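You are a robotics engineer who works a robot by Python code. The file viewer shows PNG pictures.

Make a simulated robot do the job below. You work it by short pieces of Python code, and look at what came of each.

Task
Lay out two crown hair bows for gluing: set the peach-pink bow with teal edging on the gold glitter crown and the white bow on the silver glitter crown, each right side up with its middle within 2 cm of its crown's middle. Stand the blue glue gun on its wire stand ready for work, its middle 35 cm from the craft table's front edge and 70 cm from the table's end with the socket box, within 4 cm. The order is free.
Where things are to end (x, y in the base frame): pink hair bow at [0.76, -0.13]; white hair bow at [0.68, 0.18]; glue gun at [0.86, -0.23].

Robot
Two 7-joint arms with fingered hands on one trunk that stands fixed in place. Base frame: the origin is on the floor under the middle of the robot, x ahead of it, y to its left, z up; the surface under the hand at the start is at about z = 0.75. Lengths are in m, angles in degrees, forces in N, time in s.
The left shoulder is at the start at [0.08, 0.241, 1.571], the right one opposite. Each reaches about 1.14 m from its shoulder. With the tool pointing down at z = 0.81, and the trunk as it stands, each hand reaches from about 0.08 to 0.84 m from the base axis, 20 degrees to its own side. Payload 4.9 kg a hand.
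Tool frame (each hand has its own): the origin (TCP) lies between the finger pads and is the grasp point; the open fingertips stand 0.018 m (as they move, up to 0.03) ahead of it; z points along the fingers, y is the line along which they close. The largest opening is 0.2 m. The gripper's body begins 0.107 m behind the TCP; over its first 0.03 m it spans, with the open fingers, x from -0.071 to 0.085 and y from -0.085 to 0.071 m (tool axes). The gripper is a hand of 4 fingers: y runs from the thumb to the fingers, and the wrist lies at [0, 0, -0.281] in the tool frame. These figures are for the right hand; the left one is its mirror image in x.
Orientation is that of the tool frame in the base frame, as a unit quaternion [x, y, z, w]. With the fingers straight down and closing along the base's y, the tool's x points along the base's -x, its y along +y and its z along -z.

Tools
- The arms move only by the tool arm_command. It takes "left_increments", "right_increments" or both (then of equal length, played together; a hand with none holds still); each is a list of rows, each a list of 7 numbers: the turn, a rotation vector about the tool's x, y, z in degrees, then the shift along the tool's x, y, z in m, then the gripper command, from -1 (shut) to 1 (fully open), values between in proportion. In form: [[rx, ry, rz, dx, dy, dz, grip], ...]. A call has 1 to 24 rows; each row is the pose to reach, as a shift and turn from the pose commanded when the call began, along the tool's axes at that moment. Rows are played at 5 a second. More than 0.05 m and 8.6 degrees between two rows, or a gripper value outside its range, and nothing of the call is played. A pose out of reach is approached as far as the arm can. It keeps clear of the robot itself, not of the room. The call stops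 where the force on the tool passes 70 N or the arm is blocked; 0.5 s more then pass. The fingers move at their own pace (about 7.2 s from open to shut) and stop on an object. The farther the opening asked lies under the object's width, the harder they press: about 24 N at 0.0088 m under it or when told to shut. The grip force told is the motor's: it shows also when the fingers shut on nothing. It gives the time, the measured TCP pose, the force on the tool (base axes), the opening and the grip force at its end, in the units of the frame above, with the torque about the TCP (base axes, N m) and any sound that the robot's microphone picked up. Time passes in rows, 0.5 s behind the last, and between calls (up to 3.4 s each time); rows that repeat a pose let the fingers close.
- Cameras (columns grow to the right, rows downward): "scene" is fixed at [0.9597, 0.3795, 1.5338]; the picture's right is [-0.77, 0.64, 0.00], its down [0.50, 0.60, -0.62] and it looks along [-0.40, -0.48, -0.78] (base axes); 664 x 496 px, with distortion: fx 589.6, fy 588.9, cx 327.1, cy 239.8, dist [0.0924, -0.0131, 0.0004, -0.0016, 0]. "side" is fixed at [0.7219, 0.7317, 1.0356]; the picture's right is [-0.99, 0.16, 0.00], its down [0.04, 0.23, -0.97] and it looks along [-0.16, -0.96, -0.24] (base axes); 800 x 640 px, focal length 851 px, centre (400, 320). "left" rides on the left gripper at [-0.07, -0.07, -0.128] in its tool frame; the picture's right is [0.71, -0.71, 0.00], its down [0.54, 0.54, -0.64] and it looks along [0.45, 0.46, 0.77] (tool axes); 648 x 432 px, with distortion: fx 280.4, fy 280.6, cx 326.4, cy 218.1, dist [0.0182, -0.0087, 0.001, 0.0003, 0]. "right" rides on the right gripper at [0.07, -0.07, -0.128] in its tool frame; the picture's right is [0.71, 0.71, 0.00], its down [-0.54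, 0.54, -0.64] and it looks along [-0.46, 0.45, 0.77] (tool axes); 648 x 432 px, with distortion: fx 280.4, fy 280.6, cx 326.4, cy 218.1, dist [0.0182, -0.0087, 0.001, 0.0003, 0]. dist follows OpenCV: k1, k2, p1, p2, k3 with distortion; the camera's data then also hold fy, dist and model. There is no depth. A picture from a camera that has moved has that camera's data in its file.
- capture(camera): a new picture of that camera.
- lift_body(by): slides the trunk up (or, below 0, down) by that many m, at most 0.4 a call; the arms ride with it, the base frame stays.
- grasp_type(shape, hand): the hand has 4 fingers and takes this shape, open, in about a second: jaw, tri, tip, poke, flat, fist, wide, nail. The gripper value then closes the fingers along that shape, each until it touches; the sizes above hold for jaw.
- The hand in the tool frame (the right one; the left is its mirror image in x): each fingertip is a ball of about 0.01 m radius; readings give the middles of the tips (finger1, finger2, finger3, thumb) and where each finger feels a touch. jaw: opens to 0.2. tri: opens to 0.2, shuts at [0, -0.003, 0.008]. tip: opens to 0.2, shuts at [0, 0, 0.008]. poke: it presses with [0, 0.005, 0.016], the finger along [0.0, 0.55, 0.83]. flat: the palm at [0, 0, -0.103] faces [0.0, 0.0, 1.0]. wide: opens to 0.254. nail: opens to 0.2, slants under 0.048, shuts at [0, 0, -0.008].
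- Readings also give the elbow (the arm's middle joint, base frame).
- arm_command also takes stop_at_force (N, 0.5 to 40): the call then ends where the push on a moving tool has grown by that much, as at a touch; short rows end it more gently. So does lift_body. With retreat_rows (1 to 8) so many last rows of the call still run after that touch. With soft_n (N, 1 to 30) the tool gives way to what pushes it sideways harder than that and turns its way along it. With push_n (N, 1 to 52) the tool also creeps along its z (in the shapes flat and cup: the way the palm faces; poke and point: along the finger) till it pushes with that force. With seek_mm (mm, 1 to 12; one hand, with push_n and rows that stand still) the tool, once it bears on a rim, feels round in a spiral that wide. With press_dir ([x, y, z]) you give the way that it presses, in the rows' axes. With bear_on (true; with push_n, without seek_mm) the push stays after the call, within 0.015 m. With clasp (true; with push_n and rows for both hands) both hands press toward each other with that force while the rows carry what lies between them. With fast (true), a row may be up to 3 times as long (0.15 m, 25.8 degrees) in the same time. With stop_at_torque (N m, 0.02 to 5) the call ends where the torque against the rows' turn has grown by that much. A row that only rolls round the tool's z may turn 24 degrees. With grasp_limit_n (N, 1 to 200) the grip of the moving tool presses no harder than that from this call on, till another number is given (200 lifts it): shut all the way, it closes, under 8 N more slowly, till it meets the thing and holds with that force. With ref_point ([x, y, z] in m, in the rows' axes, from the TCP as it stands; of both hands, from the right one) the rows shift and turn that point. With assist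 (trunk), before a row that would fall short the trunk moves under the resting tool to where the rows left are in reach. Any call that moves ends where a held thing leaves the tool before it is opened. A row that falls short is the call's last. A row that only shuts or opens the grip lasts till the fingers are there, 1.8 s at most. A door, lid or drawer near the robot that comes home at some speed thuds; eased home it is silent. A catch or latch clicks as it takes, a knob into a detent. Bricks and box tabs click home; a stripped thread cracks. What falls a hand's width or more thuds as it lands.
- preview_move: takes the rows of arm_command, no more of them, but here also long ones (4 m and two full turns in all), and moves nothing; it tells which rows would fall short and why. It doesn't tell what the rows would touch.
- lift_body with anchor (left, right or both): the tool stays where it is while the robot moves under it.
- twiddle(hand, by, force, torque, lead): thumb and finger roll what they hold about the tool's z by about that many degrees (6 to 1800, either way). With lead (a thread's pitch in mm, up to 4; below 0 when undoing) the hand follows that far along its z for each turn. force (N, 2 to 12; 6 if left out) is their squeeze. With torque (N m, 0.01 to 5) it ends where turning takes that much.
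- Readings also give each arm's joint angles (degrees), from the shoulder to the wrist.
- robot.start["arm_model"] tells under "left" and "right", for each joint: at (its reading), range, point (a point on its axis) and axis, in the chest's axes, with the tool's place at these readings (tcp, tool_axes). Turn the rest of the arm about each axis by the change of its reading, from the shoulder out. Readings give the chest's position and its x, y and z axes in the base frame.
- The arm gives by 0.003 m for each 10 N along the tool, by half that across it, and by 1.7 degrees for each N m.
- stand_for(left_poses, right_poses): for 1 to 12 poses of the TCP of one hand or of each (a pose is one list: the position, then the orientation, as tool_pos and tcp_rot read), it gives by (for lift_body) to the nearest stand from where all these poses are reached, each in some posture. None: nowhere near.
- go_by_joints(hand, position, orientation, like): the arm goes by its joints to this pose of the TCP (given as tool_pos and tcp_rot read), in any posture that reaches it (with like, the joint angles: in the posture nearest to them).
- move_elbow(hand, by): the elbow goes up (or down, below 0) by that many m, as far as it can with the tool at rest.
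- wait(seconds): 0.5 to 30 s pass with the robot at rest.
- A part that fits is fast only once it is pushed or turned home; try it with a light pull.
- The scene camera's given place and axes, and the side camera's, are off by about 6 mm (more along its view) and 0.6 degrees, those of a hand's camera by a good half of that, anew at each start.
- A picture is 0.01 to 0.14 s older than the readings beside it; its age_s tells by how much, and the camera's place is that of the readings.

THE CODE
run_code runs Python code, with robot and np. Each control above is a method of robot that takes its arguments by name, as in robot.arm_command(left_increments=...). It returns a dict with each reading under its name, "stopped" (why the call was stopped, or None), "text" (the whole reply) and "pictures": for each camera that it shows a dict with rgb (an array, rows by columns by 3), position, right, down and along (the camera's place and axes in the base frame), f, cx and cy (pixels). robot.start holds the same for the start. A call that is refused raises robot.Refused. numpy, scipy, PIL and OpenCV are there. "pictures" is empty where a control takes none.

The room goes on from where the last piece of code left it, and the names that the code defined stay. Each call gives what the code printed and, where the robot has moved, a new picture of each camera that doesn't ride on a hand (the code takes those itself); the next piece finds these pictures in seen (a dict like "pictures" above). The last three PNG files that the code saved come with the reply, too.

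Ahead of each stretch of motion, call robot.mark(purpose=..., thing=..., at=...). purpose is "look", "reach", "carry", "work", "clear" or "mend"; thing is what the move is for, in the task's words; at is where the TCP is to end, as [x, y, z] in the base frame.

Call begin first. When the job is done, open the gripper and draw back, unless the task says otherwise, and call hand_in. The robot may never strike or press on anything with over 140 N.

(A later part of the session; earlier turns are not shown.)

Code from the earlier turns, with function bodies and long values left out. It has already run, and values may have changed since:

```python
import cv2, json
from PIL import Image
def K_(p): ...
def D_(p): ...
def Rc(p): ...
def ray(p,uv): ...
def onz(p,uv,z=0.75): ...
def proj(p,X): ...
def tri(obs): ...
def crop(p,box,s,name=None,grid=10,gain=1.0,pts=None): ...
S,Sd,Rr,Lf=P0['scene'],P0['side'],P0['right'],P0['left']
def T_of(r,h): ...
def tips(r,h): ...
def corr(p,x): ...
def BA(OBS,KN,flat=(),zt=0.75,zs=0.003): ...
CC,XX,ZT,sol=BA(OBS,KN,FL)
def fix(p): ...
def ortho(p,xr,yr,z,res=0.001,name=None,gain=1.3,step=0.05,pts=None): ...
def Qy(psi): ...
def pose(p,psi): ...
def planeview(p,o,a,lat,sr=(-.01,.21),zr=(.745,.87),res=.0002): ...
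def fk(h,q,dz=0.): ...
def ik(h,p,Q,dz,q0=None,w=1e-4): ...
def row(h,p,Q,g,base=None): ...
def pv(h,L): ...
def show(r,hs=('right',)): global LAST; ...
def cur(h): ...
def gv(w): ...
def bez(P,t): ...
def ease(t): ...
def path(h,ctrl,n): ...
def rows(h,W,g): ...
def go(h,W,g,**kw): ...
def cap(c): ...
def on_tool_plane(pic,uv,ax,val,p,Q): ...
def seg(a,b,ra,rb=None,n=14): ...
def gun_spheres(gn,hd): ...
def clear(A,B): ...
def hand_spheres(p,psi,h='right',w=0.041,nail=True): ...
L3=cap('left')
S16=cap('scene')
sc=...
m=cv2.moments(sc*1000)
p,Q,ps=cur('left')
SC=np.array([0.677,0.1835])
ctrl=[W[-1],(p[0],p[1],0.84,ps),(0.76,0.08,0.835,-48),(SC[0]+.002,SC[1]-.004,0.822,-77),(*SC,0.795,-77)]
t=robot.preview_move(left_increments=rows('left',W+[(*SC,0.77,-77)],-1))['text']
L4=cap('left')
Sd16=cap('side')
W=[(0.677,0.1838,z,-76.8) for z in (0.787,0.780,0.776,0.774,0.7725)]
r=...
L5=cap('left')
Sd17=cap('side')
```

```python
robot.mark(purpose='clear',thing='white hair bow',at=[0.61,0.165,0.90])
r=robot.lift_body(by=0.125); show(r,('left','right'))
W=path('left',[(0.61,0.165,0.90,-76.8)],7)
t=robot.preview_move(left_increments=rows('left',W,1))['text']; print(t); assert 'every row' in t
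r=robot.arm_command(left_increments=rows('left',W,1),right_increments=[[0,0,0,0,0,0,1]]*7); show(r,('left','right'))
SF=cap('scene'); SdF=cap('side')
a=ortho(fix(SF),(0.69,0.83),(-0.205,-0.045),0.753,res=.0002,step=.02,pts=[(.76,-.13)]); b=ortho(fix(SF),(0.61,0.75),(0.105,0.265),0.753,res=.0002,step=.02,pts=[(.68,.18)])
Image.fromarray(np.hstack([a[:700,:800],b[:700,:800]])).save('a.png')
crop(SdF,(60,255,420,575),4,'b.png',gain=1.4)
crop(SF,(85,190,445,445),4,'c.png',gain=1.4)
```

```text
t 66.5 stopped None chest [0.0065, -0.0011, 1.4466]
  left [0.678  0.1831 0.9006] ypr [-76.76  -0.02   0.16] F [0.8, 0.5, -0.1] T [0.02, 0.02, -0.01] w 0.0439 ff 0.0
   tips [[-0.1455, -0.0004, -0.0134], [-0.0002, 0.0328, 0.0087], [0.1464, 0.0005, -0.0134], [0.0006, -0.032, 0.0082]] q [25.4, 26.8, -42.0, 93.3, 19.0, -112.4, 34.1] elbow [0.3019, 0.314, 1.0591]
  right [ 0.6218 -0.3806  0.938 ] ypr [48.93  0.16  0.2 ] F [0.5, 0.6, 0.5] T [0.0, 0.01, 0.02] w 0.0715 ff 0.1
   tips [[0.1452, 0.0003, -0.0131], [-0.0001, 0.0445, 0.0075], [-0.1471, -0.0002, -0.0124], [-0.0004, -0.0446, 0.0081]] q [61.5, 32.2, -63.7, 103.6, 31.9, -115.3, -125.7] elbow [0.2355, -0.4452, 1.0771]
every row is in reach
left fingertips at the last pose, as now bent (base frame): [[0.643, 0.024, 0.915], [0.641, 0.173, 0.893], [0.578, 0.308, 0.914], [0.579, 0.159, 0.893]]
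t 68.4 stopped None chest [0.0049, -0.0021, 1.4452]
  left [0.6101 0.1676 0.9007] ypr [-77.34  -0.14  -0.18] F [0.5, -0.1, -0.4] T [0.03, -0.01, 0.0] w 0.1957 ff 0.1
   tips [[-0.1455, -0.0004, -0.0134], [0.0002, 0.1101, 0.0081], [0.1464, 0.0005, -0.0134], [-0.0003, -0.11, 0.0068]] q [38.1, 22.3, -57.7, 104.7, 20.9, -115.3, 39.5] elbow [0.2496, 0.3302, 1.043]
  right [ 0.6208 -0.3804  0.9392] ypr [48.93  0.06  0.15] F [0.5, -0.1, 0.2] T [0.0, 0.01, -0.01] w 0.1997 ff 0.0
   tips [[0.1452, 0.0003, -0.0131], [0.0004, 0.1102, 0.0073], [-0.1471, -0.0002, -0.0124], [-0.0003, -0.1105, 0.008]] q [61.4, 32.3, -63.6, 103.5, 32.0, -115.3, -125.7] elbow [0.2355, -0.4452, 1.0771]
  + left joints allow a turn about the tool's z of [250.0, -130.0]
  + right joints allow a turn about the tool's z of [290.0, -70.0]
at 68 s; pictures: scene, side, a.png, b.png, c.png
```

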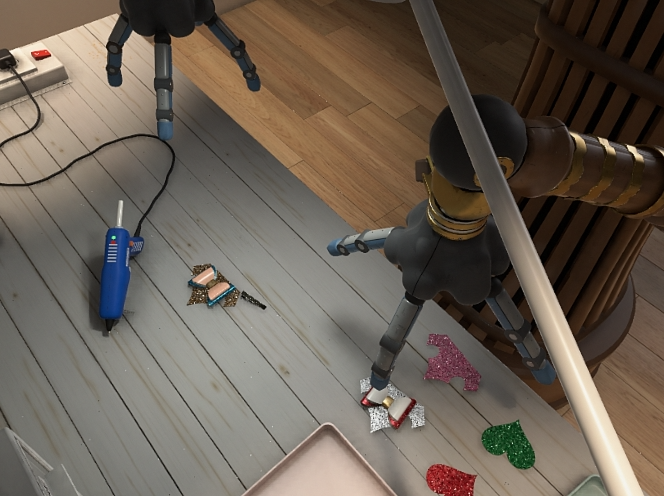

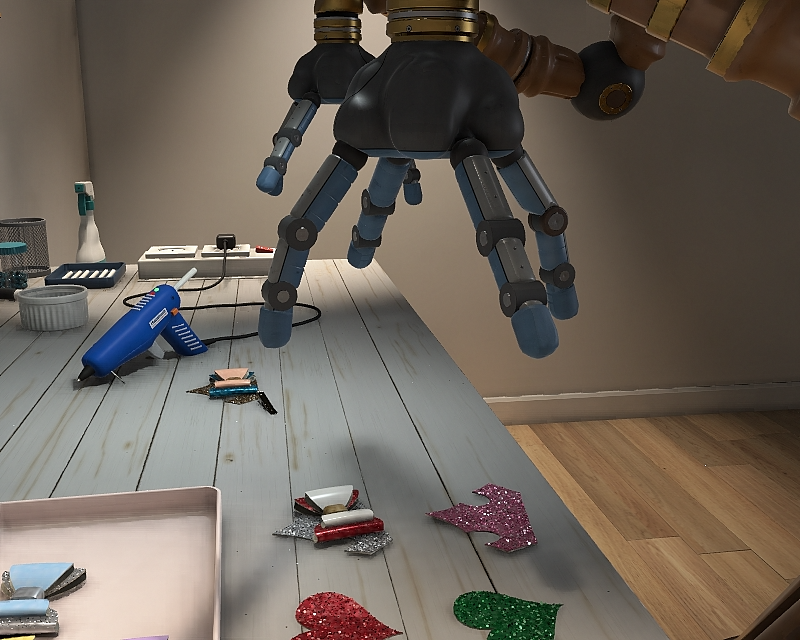

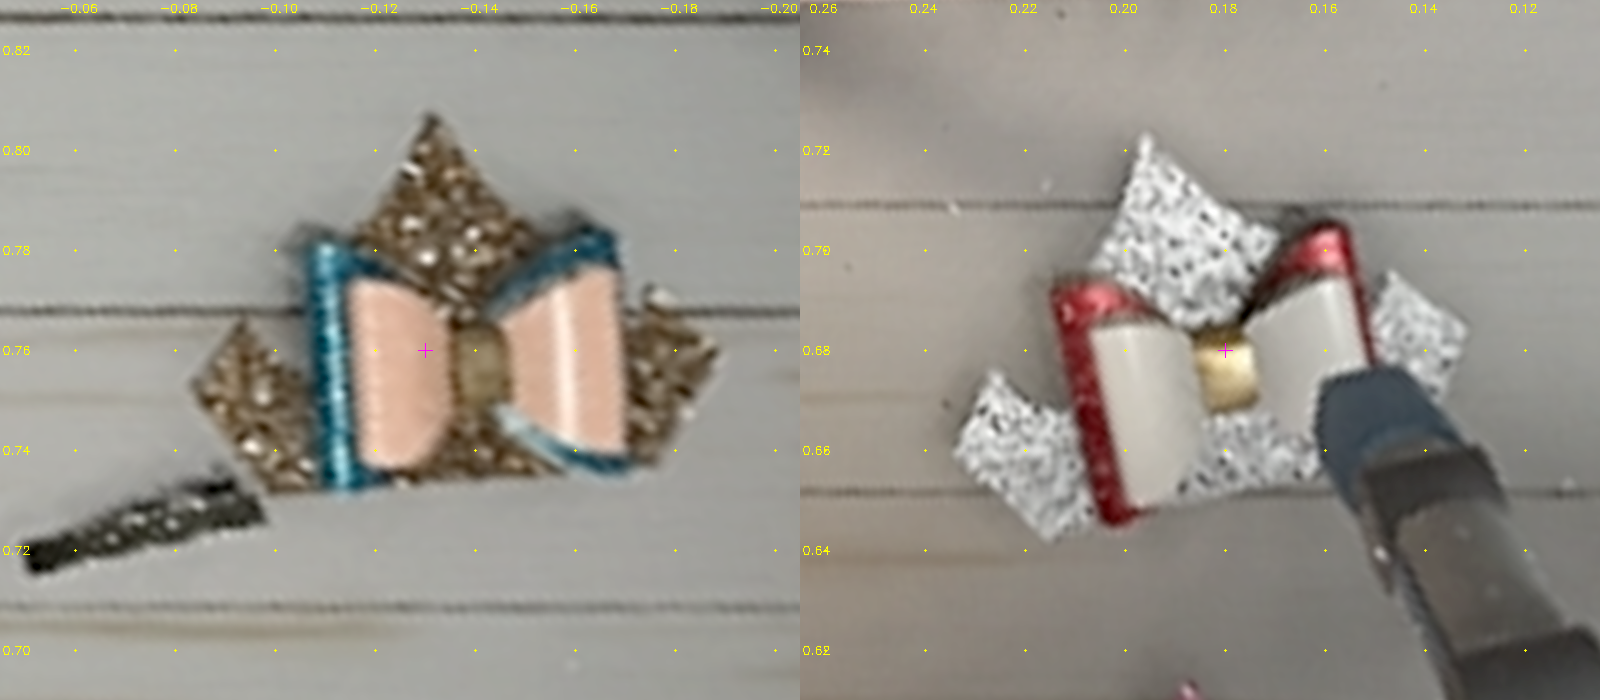

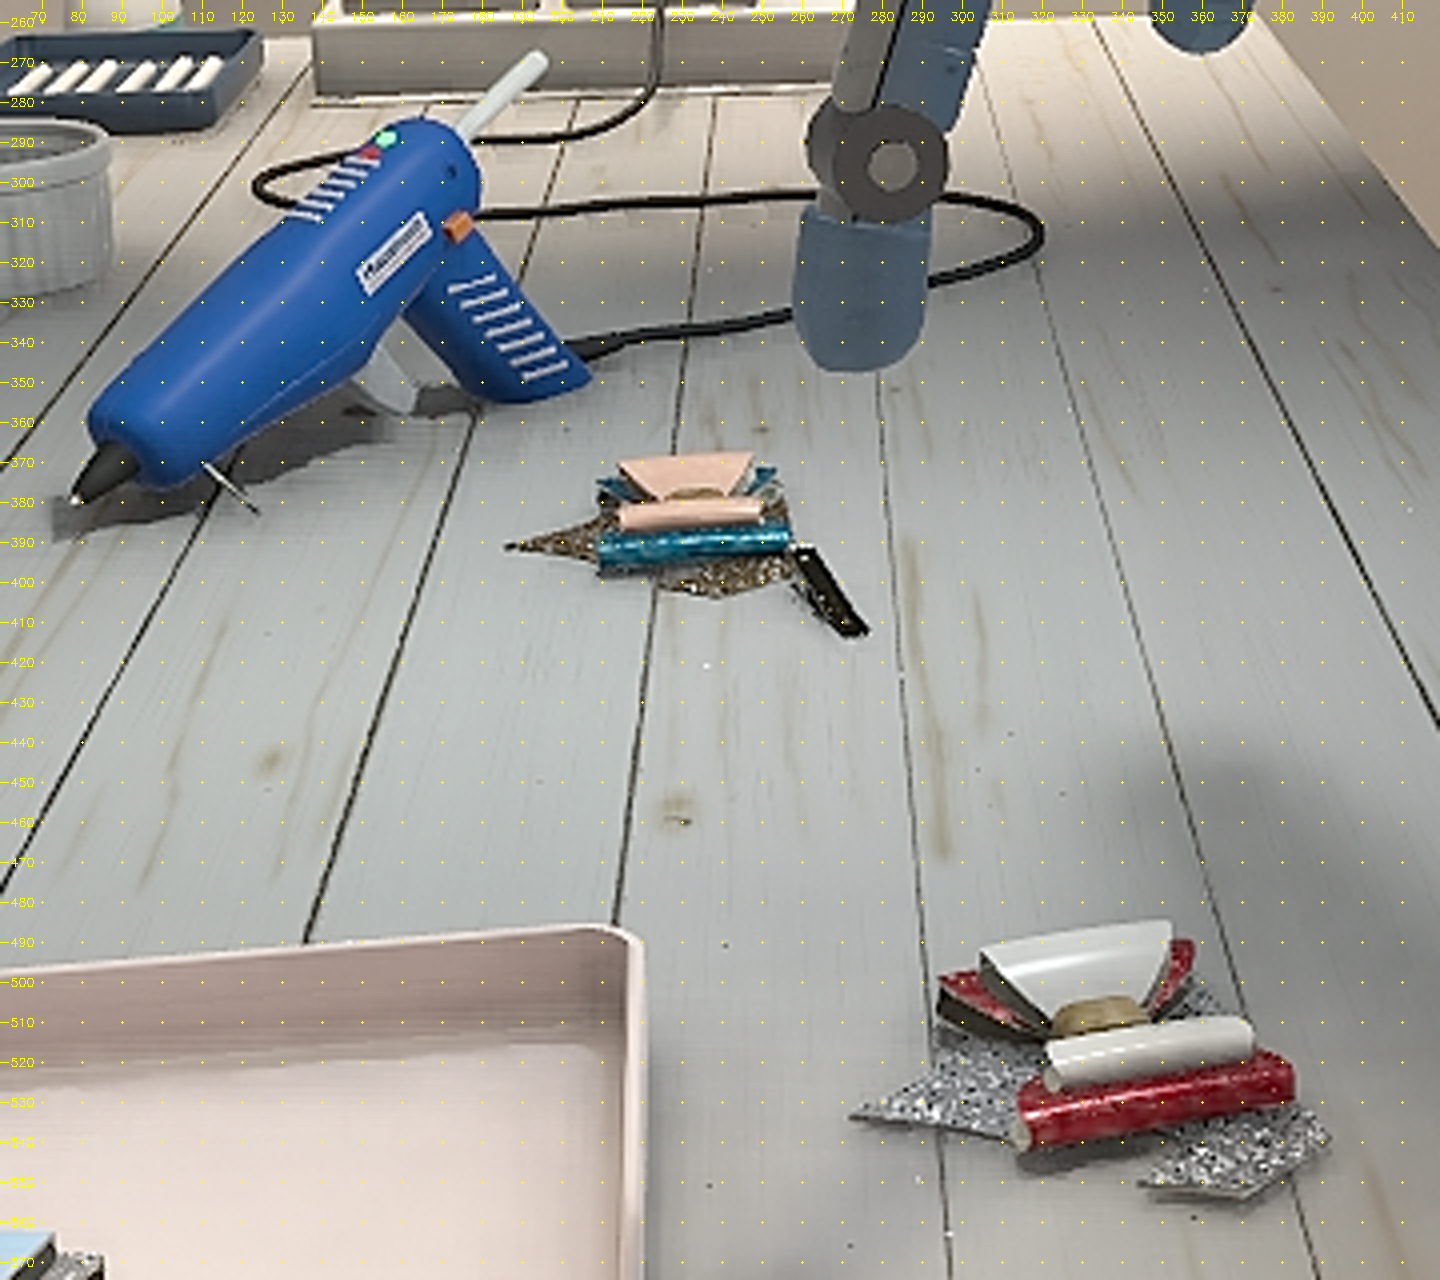

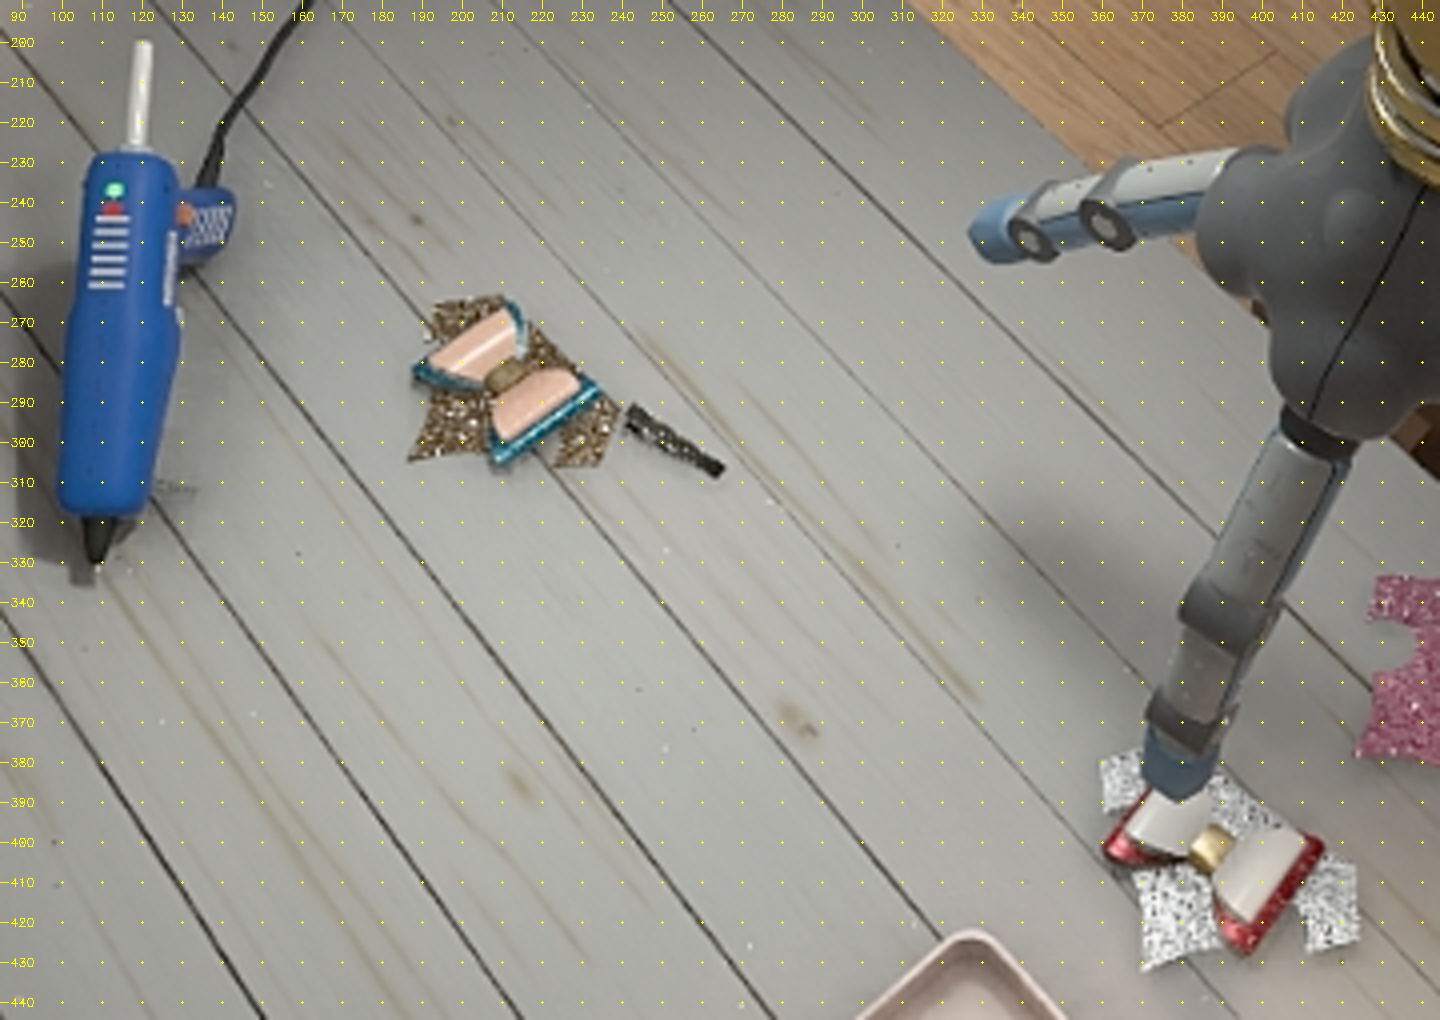

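```python
f=lambda a,b: tri([(fix(SF),a),(fix(SdF),b)])[0]
print('pink',f((211.5,283),(233,377.5)),'white',f((387.3,401.7),(335,507)))
n=f((108.6,331.7),(78,379.6)); s=f((120.3,200.5),(195,269)); print(n,s,'led',f((113,237),(156,289)))
m=(n+s)/2; print('gun middle',m,'from front',m[0]-XX['corner'][0],'from end',m[1]-XX['corner'][1])
```

```text
pink [ 0.7586 -0.1336  0.7646] white [0.6791 0.1825 0.7634]
[ 0.9188 -0.1565  0.7634] [ 0.804  -0.2922  0.8527] led [ 0.8443 -0.2456  0.8394]
gun middle [ 0.8614 -0.2244  0.8081] from front 0.35430808677503833 from end 0.7029300478497013
at 68 s; pictures: none, as the robot has not moved
```

Request:
hand_in()

```text
Handed in.
```

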